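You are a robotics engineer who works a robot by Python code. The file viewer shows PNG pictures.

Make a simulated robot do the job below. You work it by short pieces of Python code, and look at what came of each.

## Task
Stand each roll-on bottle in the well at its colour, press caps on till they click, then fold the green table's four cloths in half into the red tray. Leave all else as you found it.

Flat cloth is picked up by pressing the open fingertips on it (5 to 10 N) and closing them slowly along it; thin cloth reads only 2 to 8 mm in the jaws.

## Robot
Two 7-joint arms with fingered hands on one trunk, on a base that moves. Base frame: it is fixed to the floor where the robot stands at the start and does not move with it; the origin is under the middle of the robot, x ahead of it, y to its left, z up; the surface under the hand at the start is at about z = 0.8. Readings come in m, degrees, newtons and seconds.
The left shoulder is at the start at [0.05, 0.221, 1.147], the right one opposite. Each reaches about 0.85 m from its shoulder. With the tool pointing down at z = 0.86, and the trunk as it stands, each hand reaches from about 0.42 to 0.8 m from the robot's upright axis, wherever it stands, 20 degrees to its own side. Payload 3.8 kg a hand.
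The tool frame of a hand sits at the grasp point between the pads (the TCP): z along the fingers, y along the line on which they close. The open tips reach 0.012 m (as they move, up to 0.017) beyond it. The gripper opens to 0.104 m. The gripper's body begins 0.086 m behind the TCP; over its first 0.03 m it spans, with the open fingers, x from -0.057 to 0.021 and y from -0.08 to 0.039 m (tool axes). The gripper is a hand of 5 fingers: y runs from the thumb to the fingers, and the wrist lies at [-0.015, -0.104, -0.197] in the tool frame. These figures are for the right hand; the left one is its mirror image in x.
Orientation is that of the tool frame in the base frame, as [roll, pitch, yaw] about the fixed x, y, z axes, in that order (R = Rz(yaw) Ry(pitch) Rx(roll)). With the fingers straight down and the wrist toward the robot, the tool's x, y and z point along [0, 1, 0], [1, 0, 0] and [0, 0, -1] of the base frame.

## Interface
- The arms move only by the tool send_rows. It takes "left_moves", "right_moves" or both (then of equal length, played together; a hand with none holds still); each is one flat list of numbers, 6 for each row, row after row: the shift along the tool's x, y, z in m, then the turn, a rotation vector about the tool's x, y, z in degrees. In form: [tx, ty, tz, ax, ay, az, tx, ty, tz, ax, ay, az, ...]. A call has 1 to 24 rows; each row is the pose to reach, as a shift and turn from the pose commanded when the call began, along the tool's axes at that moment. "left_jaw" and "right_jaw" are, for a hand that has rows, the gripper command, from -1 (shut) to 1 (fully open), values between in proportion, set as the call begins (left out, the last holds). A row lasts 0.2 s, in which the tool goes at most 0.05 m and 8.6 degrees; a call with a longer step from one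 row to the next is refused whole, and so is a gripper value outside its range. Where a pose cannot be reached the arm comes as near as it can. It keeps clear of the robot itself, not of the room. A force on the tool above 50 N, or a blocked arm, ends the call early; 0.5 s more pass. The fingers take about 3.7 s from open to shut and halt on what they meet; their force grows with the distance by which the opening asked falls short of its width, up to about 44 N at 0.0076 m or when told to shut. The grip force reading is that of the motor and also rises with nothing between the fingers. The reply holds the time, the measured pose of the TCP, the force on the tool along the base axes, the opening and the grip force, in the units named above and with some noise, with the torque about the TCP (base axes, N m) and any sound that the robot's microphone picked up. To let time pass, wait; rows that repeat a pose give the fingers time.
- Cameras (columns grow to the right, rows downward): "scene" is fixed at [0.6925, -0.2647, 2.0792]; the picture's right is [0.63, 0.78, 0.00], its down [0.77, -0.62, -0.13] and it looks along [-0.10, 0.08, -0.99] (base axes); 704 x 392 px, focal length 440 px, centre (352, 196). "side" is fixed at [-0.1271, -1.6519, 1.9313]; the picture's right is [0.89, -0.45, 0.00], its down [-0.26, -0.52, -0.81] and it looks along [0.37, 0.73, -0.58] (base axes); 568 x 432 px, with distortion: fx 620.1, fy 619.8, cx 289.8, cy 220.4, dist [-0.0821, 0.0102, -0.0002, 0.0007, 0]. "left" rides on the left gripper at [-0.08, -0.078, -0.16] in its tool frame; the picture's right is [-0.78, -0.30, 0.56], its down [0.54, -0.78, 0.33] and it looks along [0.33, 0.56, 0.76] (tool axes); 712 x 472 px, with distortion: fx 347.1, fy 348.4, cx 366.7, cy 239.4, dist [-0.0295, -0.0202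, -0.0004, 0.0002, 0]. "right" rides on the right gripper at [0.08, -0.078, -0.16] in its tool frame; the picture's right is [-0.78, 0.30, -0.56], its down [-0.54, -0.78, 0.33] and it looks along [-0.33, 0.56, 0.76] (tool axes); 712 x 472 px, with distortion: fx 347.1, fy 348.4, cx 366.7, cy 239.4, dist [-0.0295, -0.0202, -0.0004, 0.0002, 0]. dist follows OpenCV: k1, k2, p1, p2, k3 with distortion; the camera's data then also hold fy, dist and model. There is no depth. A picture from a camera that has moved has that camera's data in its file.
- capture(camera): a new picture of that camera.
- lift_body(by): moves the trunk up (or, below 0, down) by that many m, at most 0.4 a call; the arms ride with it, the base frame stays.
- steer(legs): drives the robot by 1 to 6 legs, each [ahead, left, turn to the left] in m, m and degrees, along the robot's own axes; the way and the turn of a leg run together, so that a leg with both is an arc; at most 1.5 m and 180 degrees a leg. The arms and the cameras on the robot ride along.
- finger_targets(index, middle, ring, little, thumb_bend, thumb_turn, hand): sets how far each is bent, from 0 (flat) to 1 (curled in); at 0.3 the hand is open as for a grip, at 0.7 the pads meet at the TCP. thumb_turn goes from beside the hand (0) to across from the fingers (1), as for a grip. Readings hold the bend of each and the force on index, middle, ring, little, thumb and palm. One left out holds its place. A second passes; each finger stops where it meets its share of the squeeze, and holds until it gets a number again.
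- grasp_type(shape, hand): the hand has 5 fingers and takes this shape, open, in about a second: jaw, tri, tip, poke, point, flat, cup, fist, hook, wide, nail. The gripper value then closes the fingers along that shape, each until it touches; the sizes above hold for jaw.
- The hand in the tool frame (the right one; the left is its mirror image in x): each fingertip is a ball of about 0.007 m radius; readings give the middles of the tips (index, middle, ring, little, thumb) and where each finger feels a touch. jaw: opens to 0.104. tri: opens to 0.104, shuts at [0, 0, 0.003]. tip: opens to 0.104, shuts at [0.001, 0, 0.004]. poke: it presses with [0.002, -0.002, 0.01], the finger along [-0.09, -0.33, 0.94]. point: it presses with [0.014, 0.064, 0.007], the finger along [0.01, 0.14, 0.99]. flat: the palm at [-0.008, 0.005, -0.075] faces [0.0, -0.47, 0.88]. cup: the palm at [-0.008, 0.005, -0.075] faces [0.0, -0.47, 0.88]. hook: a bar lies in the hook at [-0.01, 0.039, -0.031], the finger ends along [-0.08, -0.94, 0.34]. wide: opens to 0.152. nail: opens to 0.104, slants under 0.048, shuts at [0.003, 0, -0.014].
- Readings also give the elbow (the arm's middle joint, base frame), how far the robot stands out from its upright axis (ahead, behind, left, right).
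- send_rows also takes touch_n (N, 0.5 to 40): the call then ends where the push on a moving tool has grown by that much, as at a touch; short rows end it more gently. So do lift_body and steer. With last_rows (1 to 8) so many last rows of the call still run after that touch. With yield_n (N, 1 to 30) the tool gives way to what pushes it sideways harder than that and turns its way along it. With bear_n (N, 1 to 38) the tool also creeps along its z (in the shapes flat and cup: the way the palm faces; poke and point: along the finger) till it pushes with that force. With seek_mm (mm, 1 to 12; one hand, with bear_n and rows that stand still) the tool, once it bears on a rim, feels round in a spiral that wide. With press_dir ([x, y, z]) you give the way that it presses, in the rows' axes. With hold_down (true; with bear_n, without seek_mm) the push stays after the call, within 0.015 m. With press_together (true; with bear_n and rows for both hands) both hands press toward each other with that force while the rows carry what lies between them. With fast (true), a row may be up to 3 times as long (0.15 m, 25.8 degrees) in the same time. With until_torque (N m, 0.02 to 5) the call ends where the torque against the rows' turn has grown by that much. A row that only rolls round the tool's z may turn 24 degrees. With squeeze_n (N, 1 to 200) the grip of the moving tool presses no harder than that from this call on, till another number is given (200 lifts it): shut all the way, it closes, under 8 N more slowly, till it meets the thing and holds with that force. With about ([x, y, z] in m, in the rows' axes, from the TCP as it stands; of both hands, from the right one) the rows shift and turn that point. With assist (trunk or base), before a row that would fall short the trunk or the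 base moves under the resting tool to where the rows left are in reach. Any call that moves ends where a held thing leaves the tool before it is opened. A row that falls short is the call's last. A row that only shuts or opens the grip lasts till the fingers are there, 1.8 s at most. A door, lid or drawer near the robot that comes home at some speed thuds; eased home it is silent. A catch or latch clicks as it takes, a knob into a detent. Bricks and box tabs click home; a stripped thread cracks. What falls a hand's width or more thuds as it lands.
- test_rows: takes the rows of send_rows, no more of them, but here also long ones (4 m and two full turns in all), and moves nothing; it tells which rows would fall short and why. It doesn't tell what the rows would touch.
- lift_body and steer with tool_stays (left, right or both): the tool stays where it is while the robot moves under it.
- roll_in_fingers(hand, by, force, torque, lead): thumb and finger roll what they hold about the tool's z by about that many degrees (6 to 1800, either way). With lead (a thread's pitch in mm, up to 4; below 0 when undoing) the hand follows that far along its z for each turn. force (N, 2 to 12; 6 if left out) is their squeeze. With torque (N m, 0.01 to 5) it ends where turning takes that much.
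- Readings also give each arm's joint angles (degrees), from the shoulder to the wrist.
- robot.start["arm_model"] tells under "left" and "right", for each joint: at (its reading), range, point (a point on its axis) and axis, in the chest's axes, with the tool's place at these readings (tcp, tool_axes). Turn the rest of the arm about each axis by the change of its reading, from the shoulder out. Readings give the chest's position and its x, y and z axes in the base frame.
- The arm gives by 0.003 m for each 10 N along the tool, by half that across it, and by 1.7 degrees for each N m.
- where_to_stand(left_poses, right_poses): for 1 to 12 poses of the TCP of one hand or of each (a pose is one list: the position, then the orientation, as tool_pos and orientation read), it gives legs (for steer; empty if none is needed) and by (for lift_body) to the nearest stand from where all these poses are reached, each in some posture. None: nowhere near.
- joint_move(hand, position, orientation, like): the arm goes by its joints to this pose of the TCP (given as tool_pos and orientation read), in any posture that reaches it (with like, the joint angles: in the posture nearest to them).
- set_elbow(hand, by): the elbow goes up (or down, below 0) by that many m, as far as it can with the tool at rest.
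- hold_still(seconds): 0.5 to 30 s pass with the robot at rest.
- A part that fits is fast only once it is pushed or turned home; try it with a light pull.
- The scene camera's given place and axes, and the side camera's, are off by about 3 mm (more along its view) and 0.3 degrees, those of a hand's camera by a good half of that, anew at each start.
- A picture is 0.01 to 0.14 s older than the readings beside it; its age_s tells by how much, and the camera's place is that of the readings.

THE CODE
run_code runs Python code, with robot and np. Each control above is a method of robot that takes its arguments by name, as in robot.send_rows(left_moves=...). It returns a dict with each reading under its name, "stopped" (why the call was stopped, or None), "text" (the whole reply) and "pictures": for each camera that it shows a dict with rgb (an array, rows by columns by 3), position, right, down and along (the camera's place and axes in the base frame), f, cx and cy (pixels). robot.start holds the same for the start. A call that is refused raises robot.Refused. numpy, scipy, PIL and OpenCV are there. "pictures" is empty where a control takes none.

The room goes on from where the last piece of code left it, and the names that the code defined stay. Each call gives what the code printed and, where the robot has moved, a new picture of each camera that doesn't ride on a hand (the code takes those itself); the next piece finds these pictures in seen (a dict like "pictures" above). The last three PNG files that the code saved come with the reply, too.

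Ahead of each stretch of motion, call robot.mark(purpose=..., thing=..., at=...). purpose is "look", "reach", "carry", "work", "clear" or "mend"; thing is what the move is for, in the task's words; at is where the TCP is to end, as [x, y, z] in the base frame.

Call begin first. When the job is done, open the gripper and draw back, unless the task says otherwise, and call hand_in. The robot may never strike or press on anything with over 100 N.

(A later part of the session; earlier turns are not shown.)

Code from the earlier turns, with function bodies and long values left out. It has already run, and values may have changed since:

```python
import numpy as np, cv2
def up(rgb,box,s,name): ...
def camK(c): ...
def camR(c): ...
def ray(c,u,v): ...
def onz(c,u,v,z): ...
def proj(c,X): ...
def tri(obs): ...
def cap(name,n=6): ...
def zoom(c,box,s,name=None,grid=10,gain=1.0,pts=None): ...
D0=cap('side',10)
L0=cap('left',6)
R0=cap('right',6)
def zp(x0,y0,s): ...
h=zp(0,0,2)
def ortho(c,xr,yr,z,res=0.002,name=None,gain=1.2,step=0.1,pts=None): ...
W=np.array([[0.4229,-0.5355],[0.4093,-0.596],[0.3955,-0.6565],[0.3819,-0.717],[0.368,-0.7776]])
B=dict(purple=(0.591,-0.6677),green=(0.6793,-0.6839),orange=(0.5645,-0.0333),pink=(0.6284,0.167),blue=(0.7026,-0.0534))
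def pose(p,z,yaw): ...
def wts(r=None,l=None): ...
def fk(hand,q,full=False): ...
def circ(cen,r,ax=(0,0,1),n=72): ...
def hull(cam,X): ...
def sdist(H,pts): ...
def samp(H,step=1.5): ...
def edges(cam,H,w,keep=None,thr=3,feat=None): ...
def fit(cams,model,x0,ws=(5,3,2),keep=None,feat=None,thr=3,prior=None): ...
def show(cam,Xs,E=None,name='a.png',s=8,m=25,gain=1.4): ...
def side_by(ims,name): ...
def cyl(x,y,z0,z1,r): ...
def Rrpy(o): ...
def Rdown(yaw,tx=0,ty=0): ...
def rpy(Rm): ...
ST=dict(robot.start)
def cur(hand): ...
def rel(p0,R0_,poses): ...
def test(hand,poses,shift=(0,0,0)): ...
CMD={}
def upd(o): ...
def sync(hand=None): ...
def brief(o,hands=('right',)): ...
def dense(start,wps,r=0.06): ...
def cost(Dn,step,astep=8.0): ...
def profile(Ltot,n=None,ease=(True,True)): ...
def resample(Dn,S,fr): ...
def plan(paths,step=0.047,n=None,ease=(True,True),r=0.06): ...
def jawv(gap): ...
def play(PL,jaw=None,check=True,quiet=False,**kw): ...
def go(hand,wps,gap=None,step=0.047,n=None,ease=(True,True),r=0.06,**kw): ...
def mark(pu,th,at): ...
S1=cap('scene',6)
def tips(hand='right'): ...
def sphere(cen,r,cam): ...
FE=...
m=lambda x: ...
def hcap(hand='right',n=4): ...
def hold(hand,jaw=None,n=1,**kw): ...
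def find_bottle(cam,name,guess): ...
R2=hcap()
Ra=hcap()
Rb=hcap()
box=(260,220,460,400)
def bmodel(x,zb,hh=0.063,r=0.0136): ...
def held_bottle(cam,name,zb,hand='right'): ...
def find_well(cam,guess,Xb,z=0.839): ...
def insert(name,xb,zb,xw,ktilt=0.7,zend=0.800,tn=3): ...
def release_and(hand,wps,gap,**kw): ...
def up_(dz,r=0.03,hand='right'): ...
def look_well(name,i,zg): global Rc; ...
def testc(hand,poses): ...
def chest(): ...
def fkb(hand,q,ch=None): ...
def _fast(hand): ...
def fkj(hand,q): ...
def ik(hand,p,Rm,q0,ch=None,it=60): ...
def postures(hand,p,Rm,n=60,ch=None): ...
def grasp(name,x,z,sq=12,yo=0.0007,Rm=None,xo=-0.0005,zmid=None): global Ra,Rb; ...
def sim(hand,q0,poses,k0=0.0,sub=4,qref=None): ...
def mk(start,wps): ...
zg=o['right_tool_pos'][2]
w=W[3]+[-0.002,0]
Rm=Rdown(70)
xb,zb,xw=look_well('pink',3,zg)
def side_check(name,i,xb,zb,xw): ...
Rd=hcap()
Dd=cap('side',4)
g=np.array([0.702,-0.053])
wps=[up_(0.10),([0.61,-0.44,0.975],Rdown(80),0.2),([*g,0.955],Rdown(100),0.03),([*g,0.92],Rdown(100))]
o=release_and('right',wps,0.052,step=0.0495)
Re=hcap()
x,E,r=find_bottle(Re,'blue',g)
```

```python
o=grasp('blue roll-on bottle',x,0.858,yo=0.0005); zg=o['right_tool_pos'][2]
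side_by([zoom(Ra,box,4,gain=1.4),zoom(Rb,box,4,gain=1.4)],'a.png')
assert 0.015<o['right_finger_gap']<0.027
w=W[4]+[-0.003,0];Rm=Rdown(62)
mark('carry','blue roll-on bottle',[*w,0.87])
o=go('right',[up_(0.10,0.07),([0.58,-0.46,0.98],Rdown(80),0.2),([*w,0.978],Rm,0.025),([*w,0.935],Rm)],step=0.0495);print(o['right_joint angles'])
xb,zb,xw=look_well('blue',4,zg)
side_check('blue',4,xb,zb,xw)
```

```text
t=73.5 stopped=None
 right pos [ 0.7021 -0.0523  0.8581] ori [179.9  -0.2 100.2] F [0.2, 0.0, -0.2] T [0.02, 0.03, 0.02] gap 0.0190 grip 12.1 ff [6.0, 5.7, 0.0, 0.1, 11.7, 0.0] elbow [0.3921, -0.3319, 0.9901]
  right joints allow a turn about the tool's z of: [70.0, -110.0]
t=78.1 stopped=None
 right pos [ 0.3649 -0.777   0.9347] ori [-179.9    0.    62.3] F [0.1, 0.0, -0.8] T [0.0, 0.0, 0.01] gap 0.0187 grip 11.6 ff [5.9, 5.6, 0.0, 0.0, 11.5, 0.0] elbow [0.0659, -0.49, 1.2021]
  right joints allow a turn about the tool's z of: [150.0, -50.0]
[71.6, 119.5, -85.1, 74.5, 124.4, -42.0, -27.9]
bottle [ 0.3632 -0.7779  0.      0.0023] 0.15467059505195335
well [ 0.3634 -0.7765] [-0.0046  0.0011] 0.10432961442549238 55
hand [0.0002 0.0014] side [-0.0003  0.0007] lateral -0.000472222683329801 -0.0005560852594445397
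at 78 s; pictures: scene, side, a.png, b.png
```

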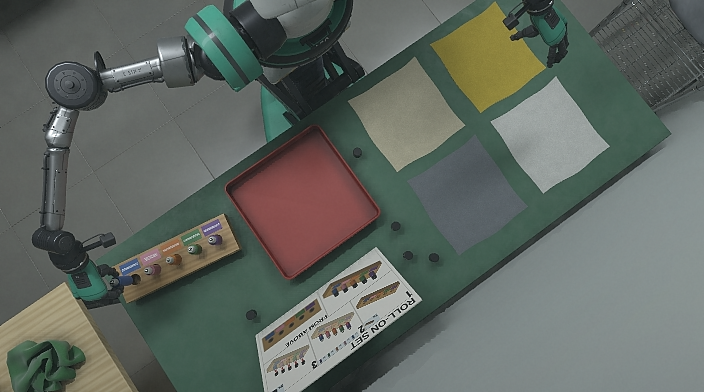

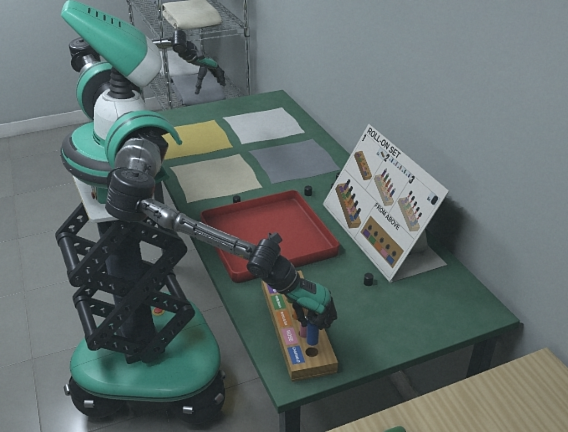

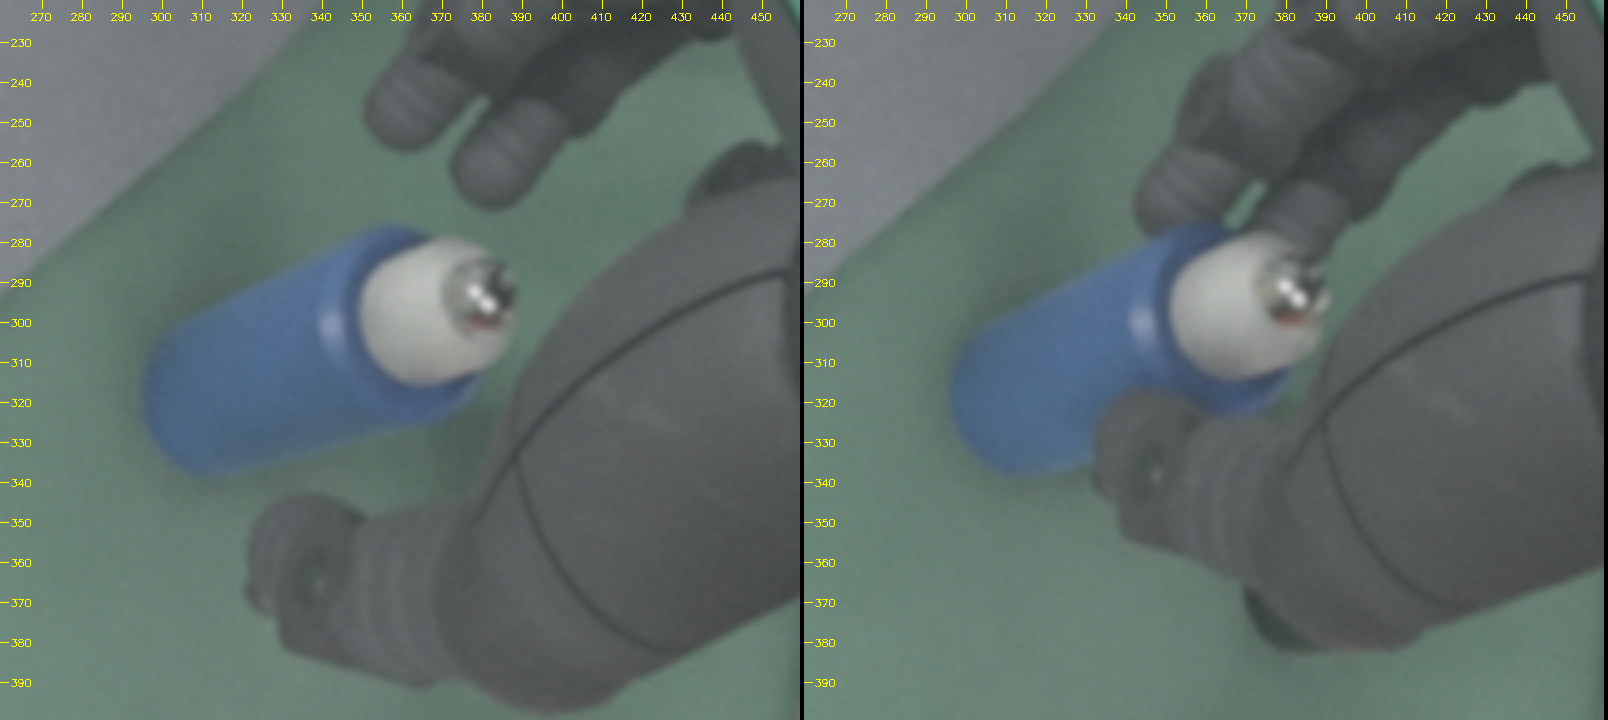

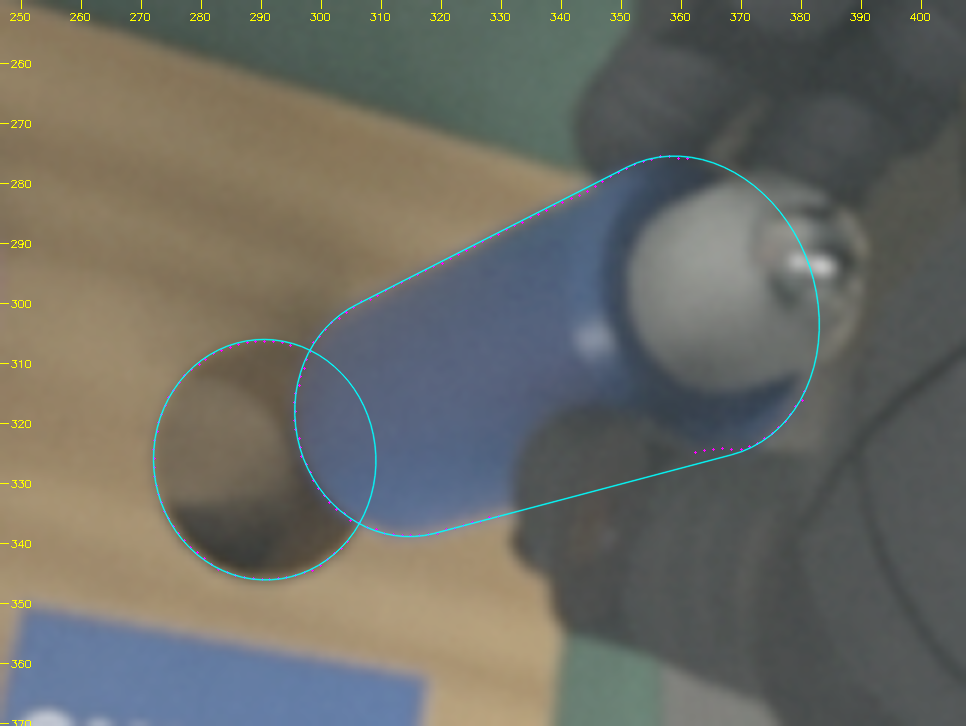

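```python
xb[2:]=0
o=insert('blue',xb,zb,xw,zend=0.804)
Rd=hcap();Dd=cap('side',4)
side_by([zoom(Rd,(250,220,450,400),4,gain=1.4),zoom(Dd,(260,270,340,380),6,gain=1.3)],'a.png')
assert o['stopped'] and o['right_tool_pos'][2]<0.874
g=np.array([0.642,-0.593])
wps=[up_(0.075,0.035),([0.60,-0.62,0.945],Rdown(65),0.05),([*g,0.90],Rdown(65),0.02),([*g,0.875],Rdown(65))]
mark('reach','cap',[*g,0.875])
o=release_and('right',wps,0.05,step=0.0495);print(o['right_joint angles'])
def find_cap(cam,g):
    return fit([cam],lambda x:cyl(x[0],x[1],.8,.826,.0123),[*g],ws=(8,4,2),feat=lambda I:-I[...,1],thr=2)
Re=hcap();x,E,r=find_cap(Re,g);print(x,r,o['right_tool_pos'],CMD['right'][0])
show(Re,[cyl(*x,.8,.826,.0123)],E[0],'b.png',s=5,m=50)
print(fit([Re],lambda x:cyl(x[0],x[1],.8,x[2],x[3]),[*x,.826,.0123],ws=(3,2),feat=lambda I:-I[...,1],thr=2)[0])
```

```text
t=81.5 stopped=stopped in row 9 (right hand): the force on the tool changed by as much as was asked; the commanded pose now lies on the row's line, as far along as the tool got
 right pos [ 0.3659 -0.776   0.8712] ori [-179.9    0.    62.3] F [0.1, -0.3, -0.6] T [0.05, -0.01, 0.03] gap 0.0185 grip 11.7 ff [5.9, 6.0, 0.0, 0.0, 12.0, 0.0] elbow [0.0759, -0.497, 1.1821]
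  right joints allow a turn about the tool's z of: [20.0, -40.0]
foot z 0.8128
t=85.6 stopped=None
 right pos [ 0.642  -0.5926  0.8758] ori [179.7  -0.2  64.7] F [0.0, 0.1, 0.0] T [-0.01, 0.0, 0.01] gap 0.0495 grip 0.1 ff [0.1, 0.0, 0.0, 0.0, 0.0, 0.1] elbow [0.2179, -0.5088, 1.1221]
  right joints allow a turn about the tool's z of: [110.0, -70.0]
[49.4, 84.3, -49.2, 81.7, 69.8, -47.6, 29.0]
[ 0.6423 -0.5911] 0.19453608069587913 [0.642, -0.5926, 0.8758] [ 0.642 -0.593  0.875]
[ 0.6423 -0.5912  0.8259  0.0122]
at 86 s; pictures: scene, side, a.png, b.png
```

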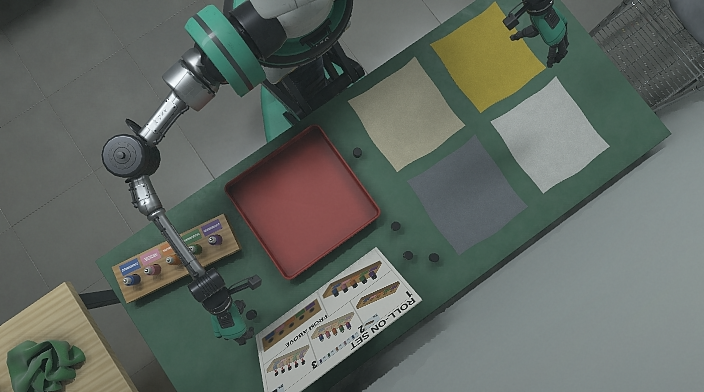

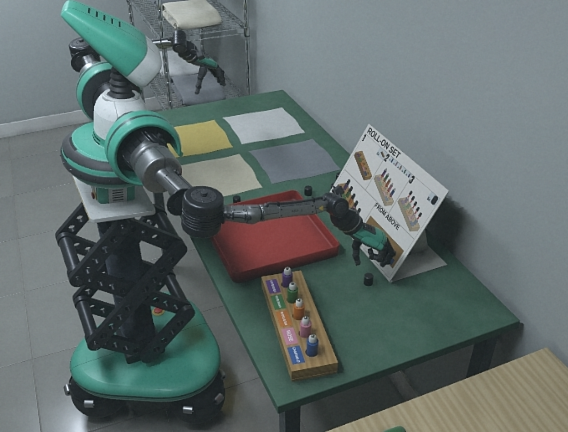

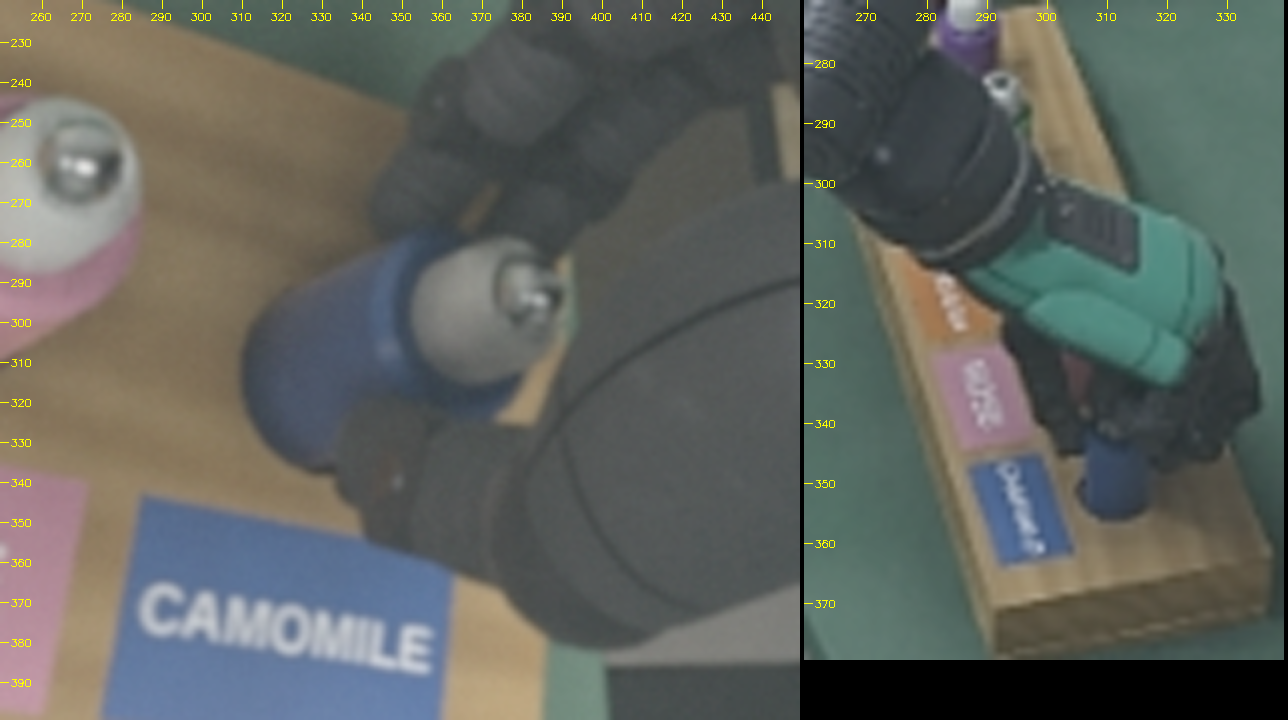

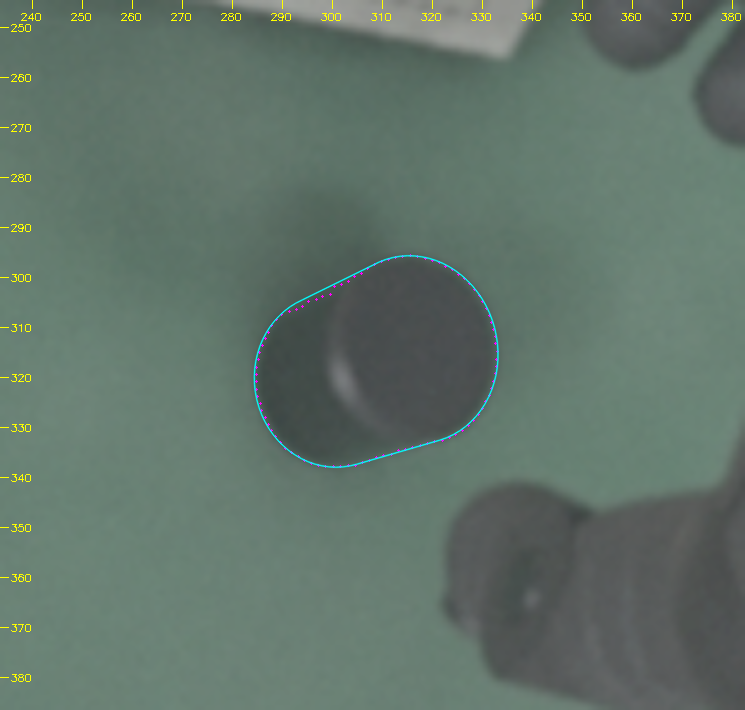

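```python
o=grasp('cap',x,0.8195,sq=14,yo=0.0005); zg=o['right_tool_pos'][2];print(o['right_fingertips'])
side_by([zoom(Ra,box,4,gain=1.8),zoom(Rb,box,4,gain=1.8)],'a.png')
assert 0.012<o['right_finger_gap']<0.026
w=W[0]+[-0.003,0];Rm=Rdown(72)
mark('carry','cap',[*w,0.90])
o=go('right',[up_(0.06,0.04),([0.52,-0.56,0.965],Rdown(70),0.05),([*w,0.965],Rm,0.015),([*w,0.95],Rm)],step=0.0495);print(o['right_joint angles'])
Rc=hcap();Dc=cap('side',6)
side_by([zoom(Rc,(250,230,430,390),5,gain=1.8),zoom(Dc,(260,220,320,300),10,gain=1.5)],'b.png')
```

```text
t=88.6 stopped=None
 right pos [ 0.6418 -0.5906  0.8194] ori [179.8  -0.1  64.8] F [0.1, 0.1, 0.0] T [0.01, 0.0, 0.01] gap 0.0138 grip 10.0 ff [4.5, 5.5, 0.1, 0.0, 10.6, 0.0] elbow [0.2269, -0.5061, 1.103]
  right joints allow a turn about the tool's z of: [110.0, -60.0]
[[0.0088, 0.0148, 0.0034], [-0.0089, 0.0149, 0.0037], [-0.0247, -0.0072, -0.0605], [-0.0366, -0.0079, -0.0662], [0.0001, -0.0173, 0.0043]]
t=90.6 stopped=None
 right pos [ 0.4199 -0.5346  0.9499] ori [179.8   0.1  71.8] F [0.2, -0.1, -0.6] T [0.01, -0.02, 0.0] gap 0.0140 grip 14.1 ff [6.4, 8.1, 0.0, 0.0, 14.3, 0.1] elbow [0.0222, -0.4391, 1.276]
  right joints allow a turn about the tool's z of: [0.0, -140.0]
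[59.7, 137.5, -73.0, 127.6, 95.2, -29.0, 16.9]
at 91 s; pictures: scene, side, a.png, b.png
```

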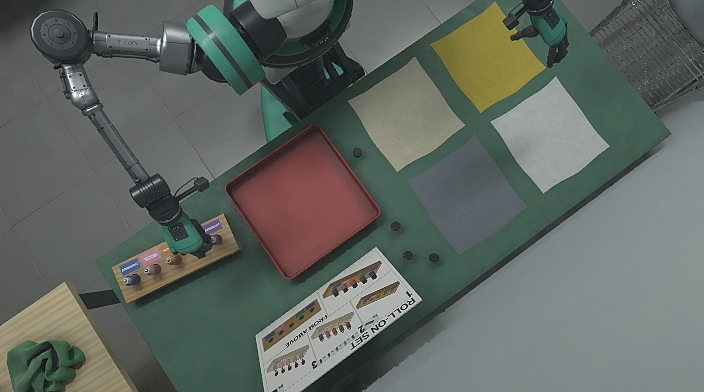

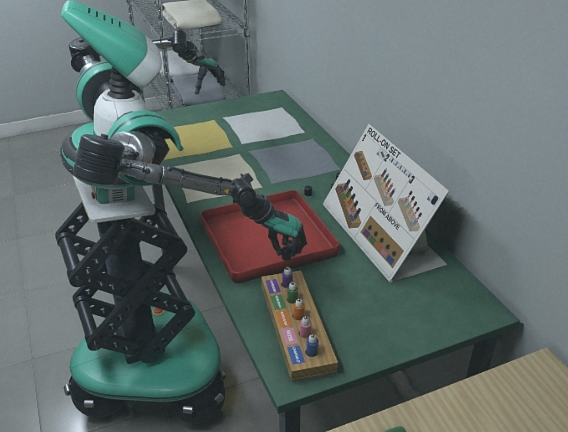

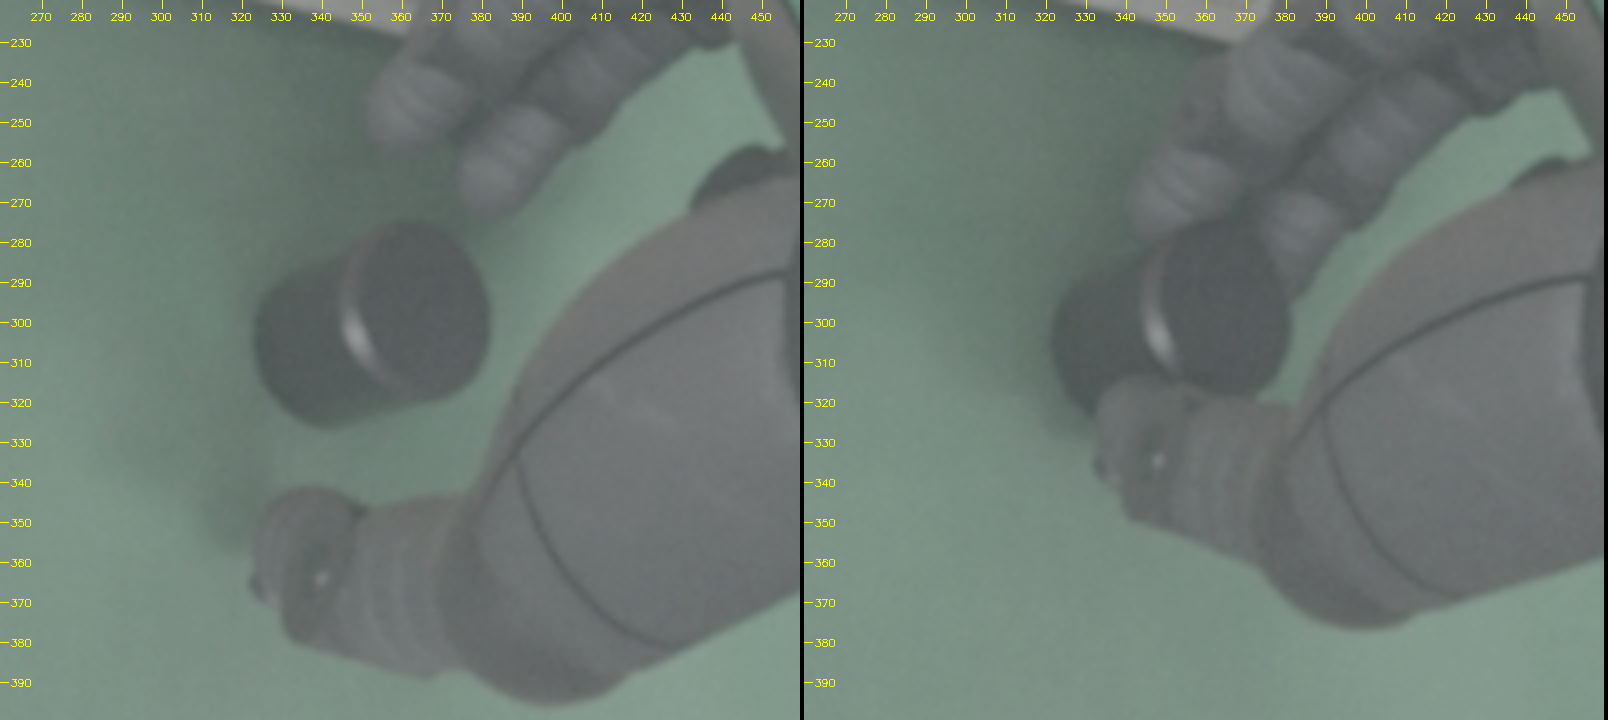

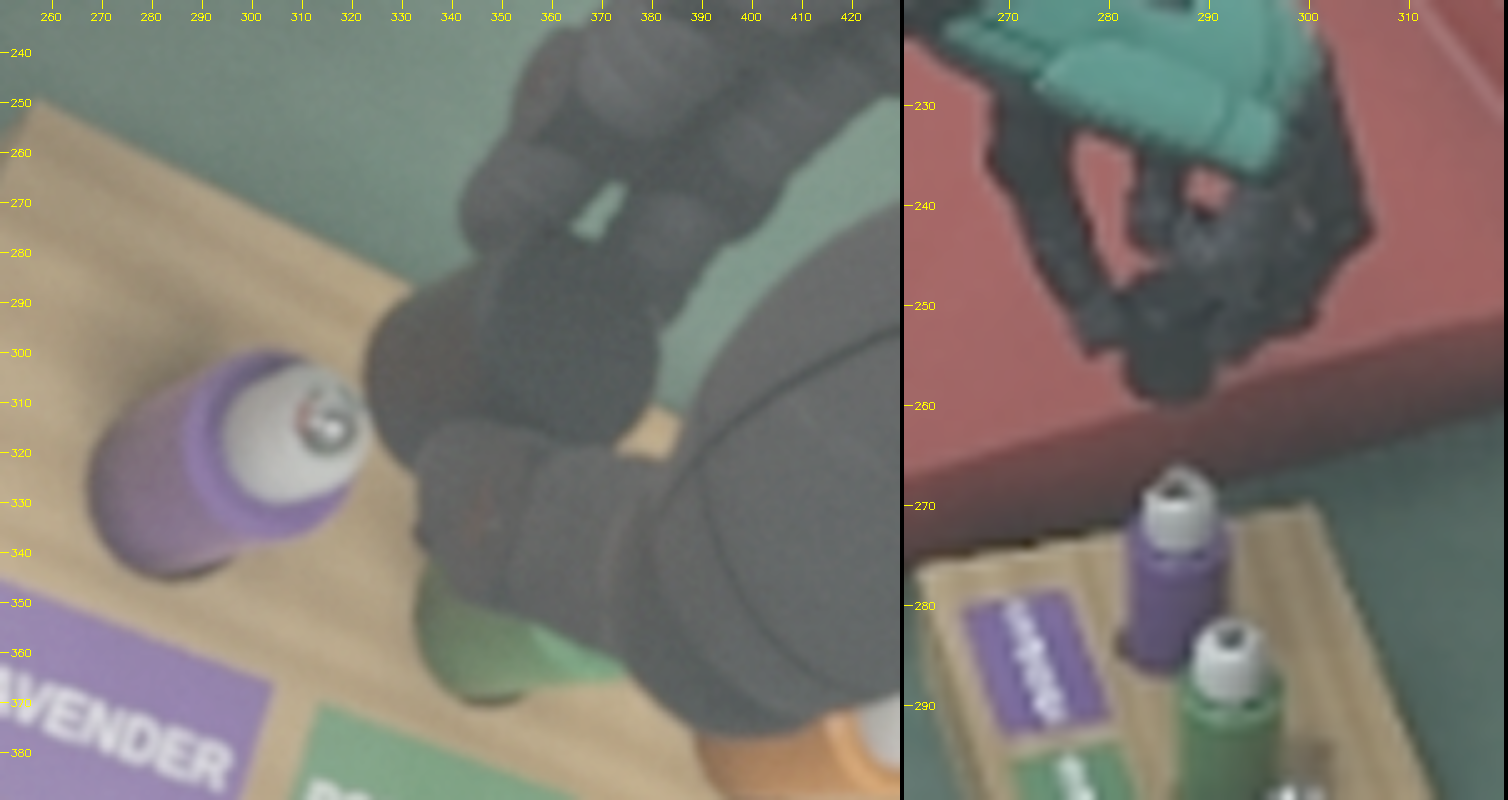

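```python
def neck(x,y,z0,s):
    return np.vstack([circ([x,y,z0+s[0]],0.0087),circ([x,y,z0+s[1]],s[2]),circ([x,y,z0+s[3]],s[4])])
WH=lambda I:I.min(-1)
xp,_,_=find_bottle(R2,'purple',B['purple'])
NS0=[0.063,0.075,0.0085,0.080,0.006]
ns,En,r=fit([R2],lambda s:neck(*xp,0.8,s),NS0,ws=(3,2,2),feat=WH,prior=lambda s:(s-NS0)*300);print(ns,r)
i0=show(R2,[neck(*xp,0.8,ns)],En[0],None,s=8,m=12)
def find_neck(cam,g,z0=0.812):
    return fit([cam],lambda x:neck(x[0],x[1],z0,ns),[*g],ws=(6,3,2),feat=WH)
def held_cap(cam,zb,g=None):
    p,Rm=cur('right'); T=proj(cam,tips())
    keep=lambda e,n:np.linalg.norm(e-T[4])>18 and np.linalg.norm(e-T[0])>15 and np.linalg.norm(e-T[1])>15 and not(n[1]>0.8)
    return fit([cam],lambda x:cyl(x[0],x[1],zb,zb+0.026,.0122),p[:2] if g is None else g,ws=(5,3,2),feat=lambda I:-I[...,1],thr=3,keep=keep)
def look_cap(i,zg):
    global Rc
    Rc=hcap(); zb=cur('right')[0][2]-(zg-0.8)
    xc,Ec,r=held_cap(Rc,zb);print('cap',xc,xc-cur('right')[0][:2],r,len(Ec[0]))
    xn,En,r=find_neck(Rc,W[i]+[-0.002,0]);print('neck',xn,xn-W[i],r,len(En[0]),'offset',xn-xc)
    im=show(Rc,[cyl(*xc,zb,zb+.026,.0122),neck(*xn,0.812,ns)],np.vstack([Ec[0],En[0]]),None,s=7,m=15,gain=1.7)
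    return xc,zb,xn,im
xc,zb,xn,im=look_cap(0,zg)
side_by([i0,im],'a.png')
```

```text
[0.0629 0.074  0.0088 0.0798 0.0059] 0.15068375368583545
cap [ 0.4193 -0.5336] [-0.0006  0.001 ] 0.23619139723663776 49
neck [ 0.4223 -0.5365] [-0.0006 -0.001 ] 0.14845799648871316 60 offset [ 0.003  -0.0029]
at 91 s; pictures: a.png
```

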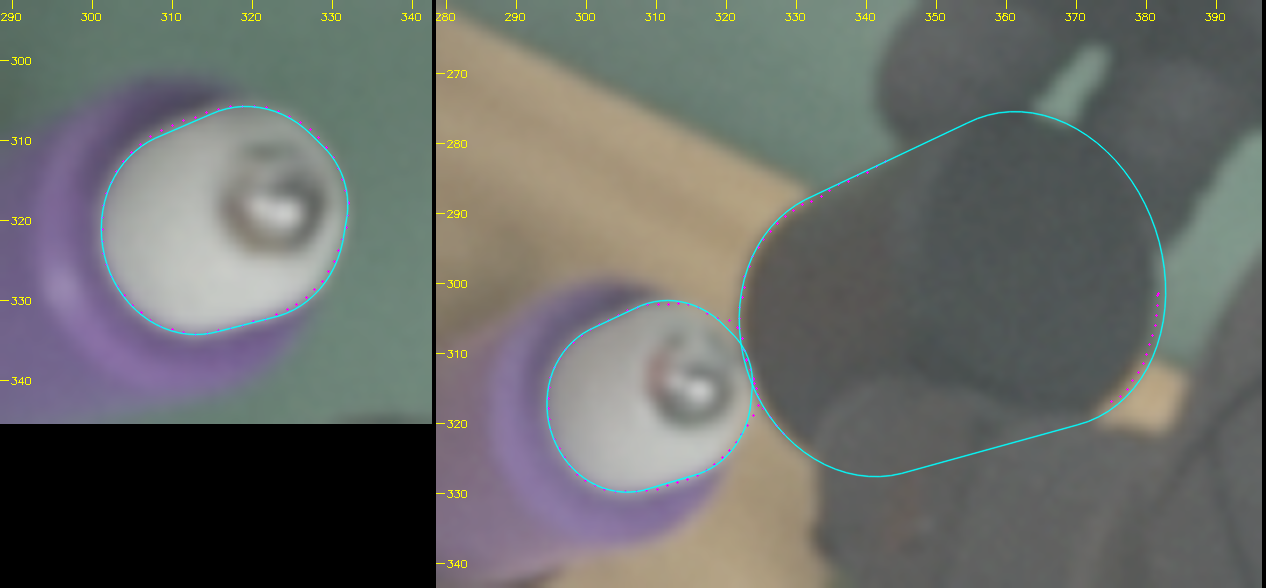

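```python
def set_cap(xc,zb,xn,tn=6):
    p,Rm=CMD['right']; off=p-np.array([*xc,zb])
    wp=lambda z:(np.array([*xn,z])+off,Rm)
    mark('carry','cap',wp(0.878)[0])
    o=go('right',[wp(0.900)],step=0.02,n=3,quiet=True)
    mark('work','cap',wp(0.875)[0])
    o=go('right',[wp(0.868)],step=0.003,ease=(False,False),touch_n=tn)
    print('cap bottom z',o['right_tool_pos'][2]-(zg-0.8)); return o
o=set_cap(xc,zb,xn)
Rd=hcap();Dd=cap('side',4)
side_by([zoom(Rd,(270,240,430,390),5,gain=1.8),zoom(Dd,(260,230,320,300),10,gain=1.5)],'a.png')
```

```text
t=94.2 stopped=stopped in row 10 (right hand): the force on the tool changed by as much as was asked; the commanded pose now lies on the row's line, as far along as the tool got
 right pos [ 0.4233 -0.538   0.8992] ori [180.    0.1  71.9] F [-0.2, 0.3, 2.1] T [0.02, 0.04, 0.01] gap 0.0143 grip 14.3 ff [6.5, 9.9, 0.0, 0.0, 15.5, 0.1] elbow [0.0458, -0.4579, 1.269]
  right joints allow a turn about the tool's z of: [0.0, 0.0]
cap bottom z 0.8798
at 94 s; pictures: scene, side, a.png
```

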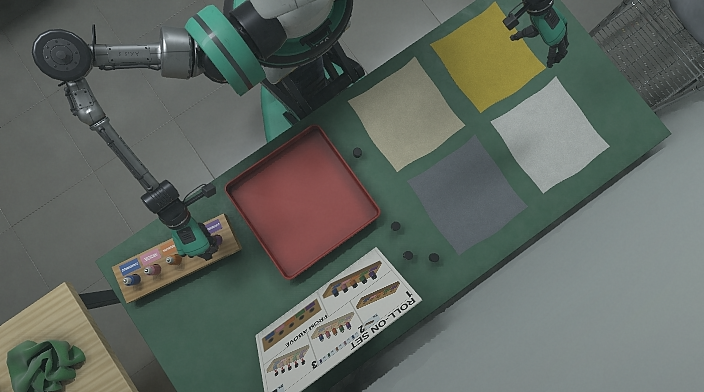

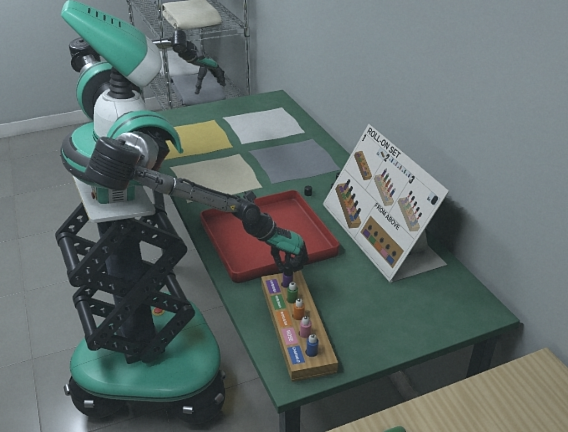

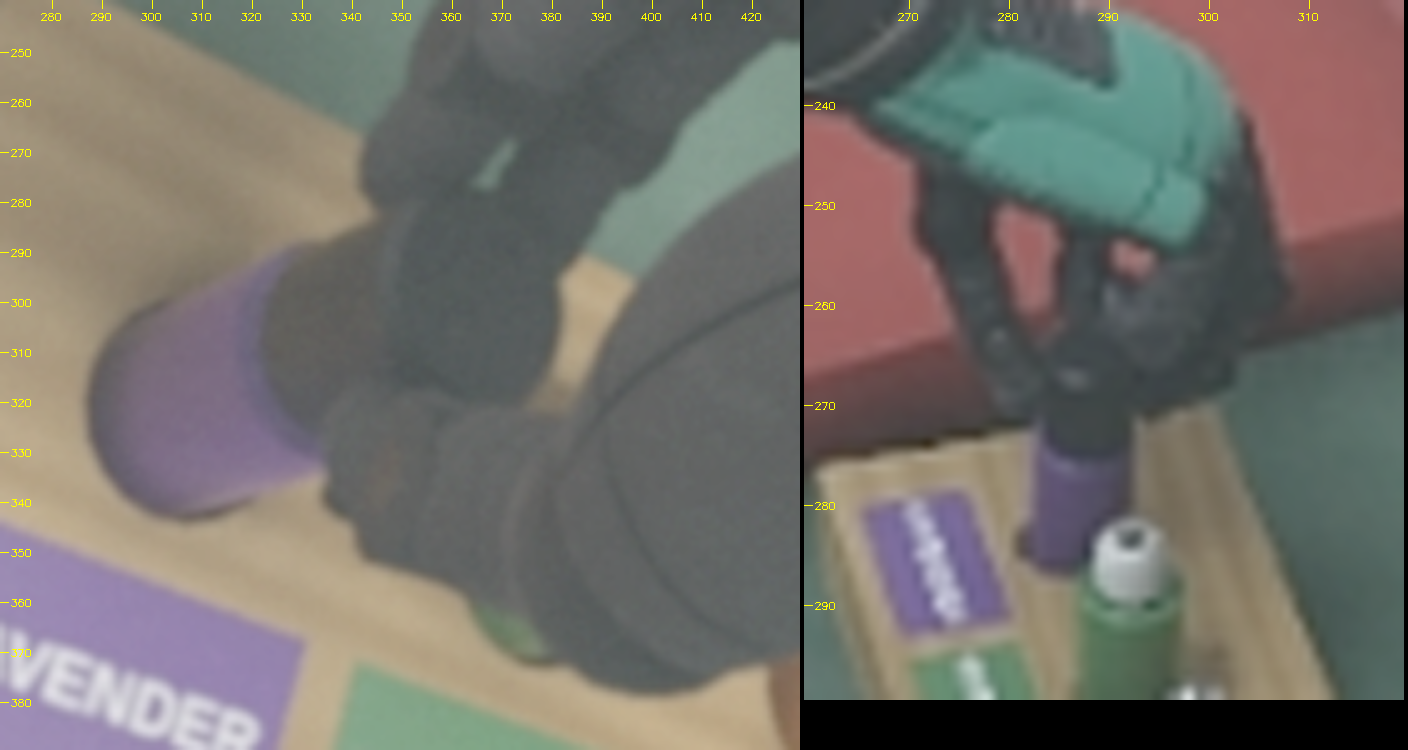

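```python
p,Rm=CMD['right']
o=go('right',[(p-[0,0,0.014],Rm)],step=0.0015,ease=(False,False),touch_n=26,squeeze_n=24)
print(o['text'])
Rd=hcap();Dd=cap('side',4)
side_by([zoom(Rd,(270,240,430,390),5,gain=1.8),zoom(Dd,(260,230,320,300),10,gain=1.5)],'a.png')
```

```text
t=96.4 stopped=None
 right pos [ 0.423  -0.5362  0.8944] ori [179.4   0.3  71.9] F [-2.1, 1.2, 20.4] T [0.01, 0.04, 0.0] gap 0.0145 grip 23.8 ff [12.3, 13.2, 0.1, 0.0, 27.9, 0.0] elbow [0.048, -0.4599, 1.2669]
  right joints allow a turn about the tool's z of: [0.0, 0.0] | heard: snap
time: 96.4
left_tool_pos: [0.5791, 0.4321, 0.9988]
left_orientation: [-179.8, 0.1, 105.0]
left_force: [0.4, 0.3, 0.0]
left_torque: [-0.04, 0.06, -0.03]
left_finger_gap: 0.1037
left_gripper_force: 0.0
left_shape: jaw
left_bend: [0.3, 0.3, 0.3, 0.3, 0.3, 0.97]
left_finger forces: [0.0, 0.0, 0.1, 0.0, 0.0, 0.0]
left_fingertips: [[-0.006, 0.0587, 0.0039], [0.0114, 0.0582, 0.0038], [0.0279, 0.0598, 0.0003], [0.0425, 0.0573, -0.019], [0.0009, -0.0599, 0.0019]]
left_joint angles: [63.8, 98.8, -49.8, 118.9, 73.8, -64.3, 41.9]
left_elbow: [0.1621, 0.5129, 1.1761]
right_tool_pos: [0.423, -0.5362, 0.8944]
right_orientation: [179.4, 0.3, 71.9]
right_force: [-2.1, 1.2, 20.4]
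right_torque: [0.01, 0.04, 0.0]
right_finger_gap: 0.0145
right_gripper_force: 23.8
right_shape: tri
right_bend: [0.67, 0.66, 1.0, 1.0, 0.63, 1.0]
right_finger forces: [12.3, 13.2, 0.1, 0.0, 27.9, 0.0]
right_fingertips: [[0.0089, 0.012, 0.0027], [-0.0099, 0.0123, 0.0032], [-0.0251, -0.0045, -0.0649], [-0.0376, -0.0046, -0.0699], [-0.0015, -0.0176, 0.003]]
right_touch: [[0.0075, 0.0084, 0.0033], [-0.0081, 0.01, 0.0023], -, -, [-0.002, -0.0127, 0.0032]]
right_joint angles: [55.5, 131.2, -79.4, 125.5, 79.3, -20.6, 29.4]
right_elbow: [0.048, -0.4599, 1.2669]
right joints allow a turn about the tool's z of: [0.0, 0.0]
trunk travel left (down, up): [-0.226, 0.231]
robot x, y, heading: [0.1218, 0.0011, -0.1]
stands out: [0.53, 0.35, 0.58, 0.6]
chest position: [0.1289, 0.0028, 1.1529]
chest axes: [[0.9903, -0.0003, -0.1387], [-0.0001, 1.0, -0.0024], [0.1387, 0.0024, 0.9903]]
heard: snap
at 96 s; pictures: scene, side, a.png
```

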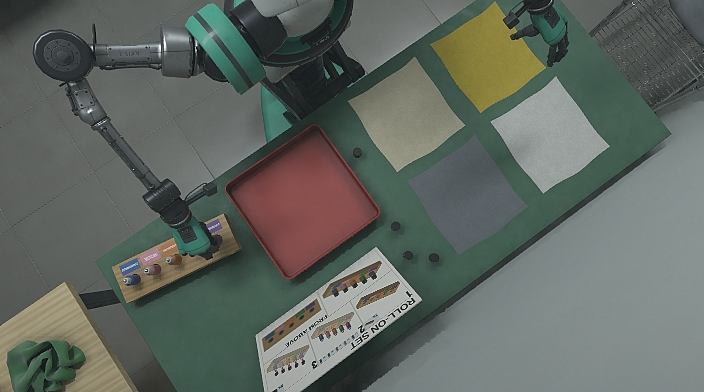

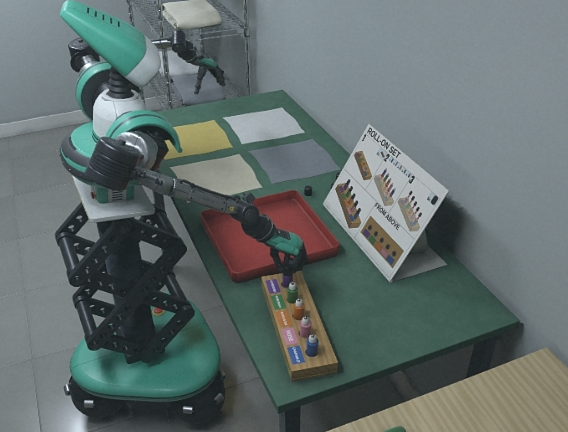

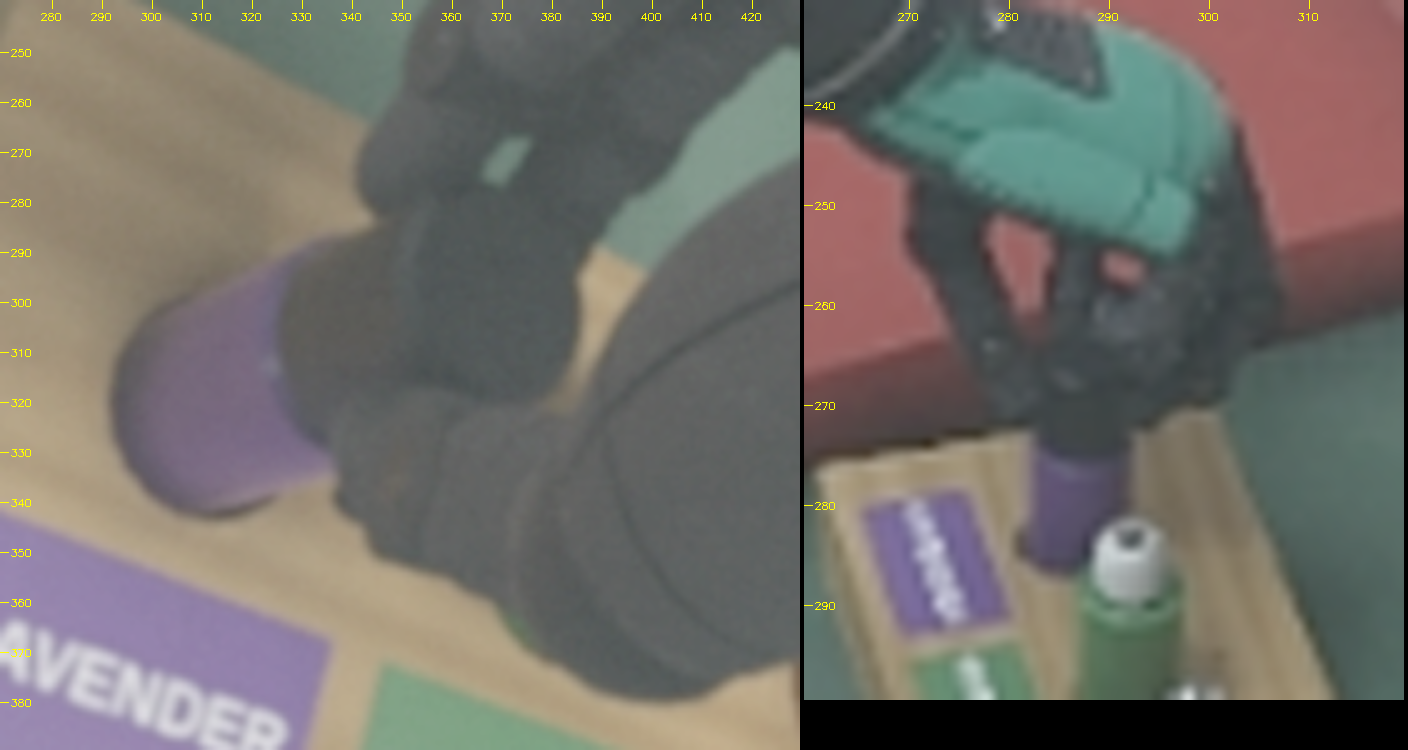

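```python
def pull_check(name):
    p,Rm=CMD['right']; zs=ST['right_tool_pos'][2]
    o=go('right',[([p[0],p[1],zs+0.008],Rm)],n=3,squeeze_n=14)
    Rd=hcap();Dd=cap('side',4); pc=proj(Dd,cur('right')[0])[0].astype(int)
    side_by([zoom(Rd,(270,240,430,390),5,gain=1.8),zoom(Dd,(pc[0]-28,pc[1]-30,pc[0]+32,pc[1]+40),10,gain=1.5)],name)
    return zs
zs=pull_check('a.png')
```

```text
t=97.4 stopped=None
 right pos [ 0.4224 -0.5375  0.9016] ori [179.9   0.1  71.8] F [0.0, -0.1, -0.8] T [0.02, -0.01, 0.01] gap 0.0127 grip 14.0 ff [7.9, 9.7, 0.0, 0.0, 15.8, 0.0] elbow [0.045, -0.456, 1.2709]
  right joints allow a turn about the tool's z of: [0.0, 0.0]
at 97 s; pictures: scene, side, a.png
```

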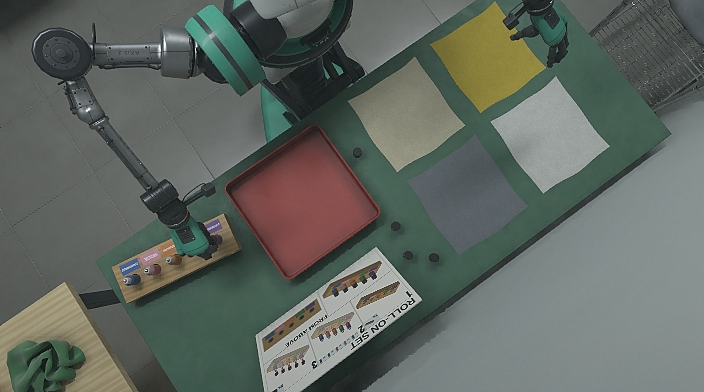

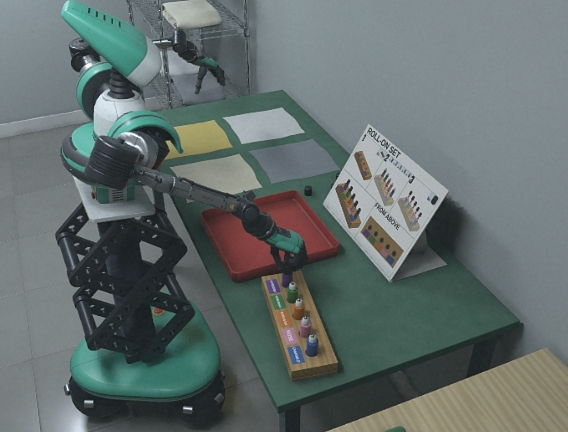

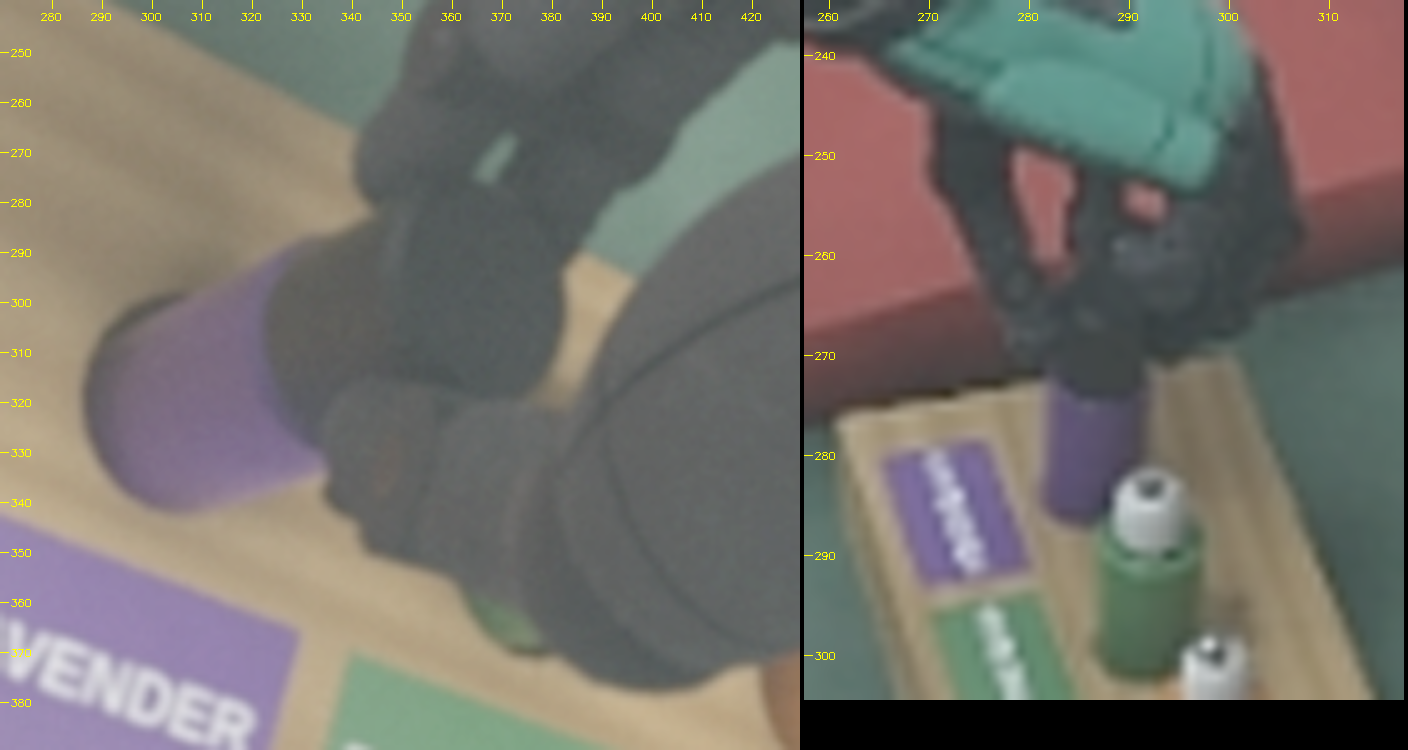

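```python
def set_back(zs):
    p,Rm=CMD['right']
    return go('right',[([p[0],p[1],zs-0.001],Rm)],step=0.003,ease=(False,False),touch_n=1.5)
o=set_back(zs)
zoom(S1,(215,115,390,290),6,'a.png',gain=1.5); zoom(D0,(190,180,350,290),7,'b.png',gain=1.5)
print('rim corner',*tri([(L0,*h(1129,140)),(R0,*h(405,171))]))
```

```text
t=98.7 stopped=stopped in row 4 (right hand): the force on the tool changed by as much as was asked; the commanded pose now lies on the row's line, as far along as the tool got
 right pos [ 0.4233 -0.5383  0.8969] ori [-180.     0.1   71.8] F [0.0, -0.1, -1.0] T [0.01, -0.02, 0.01] gap 0.0135 grip 13.5 ff [6.9, 9.5, 0.0, 0.1, 14.6, 0.0] elbow [0.0472, -0.4582, 1.27]
  right joints allow a turn about the tool's z of: [0.0, 0.0]
rim corner [ 0.6535 -0.1258  0.8301] [4.9, 4.9]
at 99 s; pictures: scene, side, a.png, b.png
```

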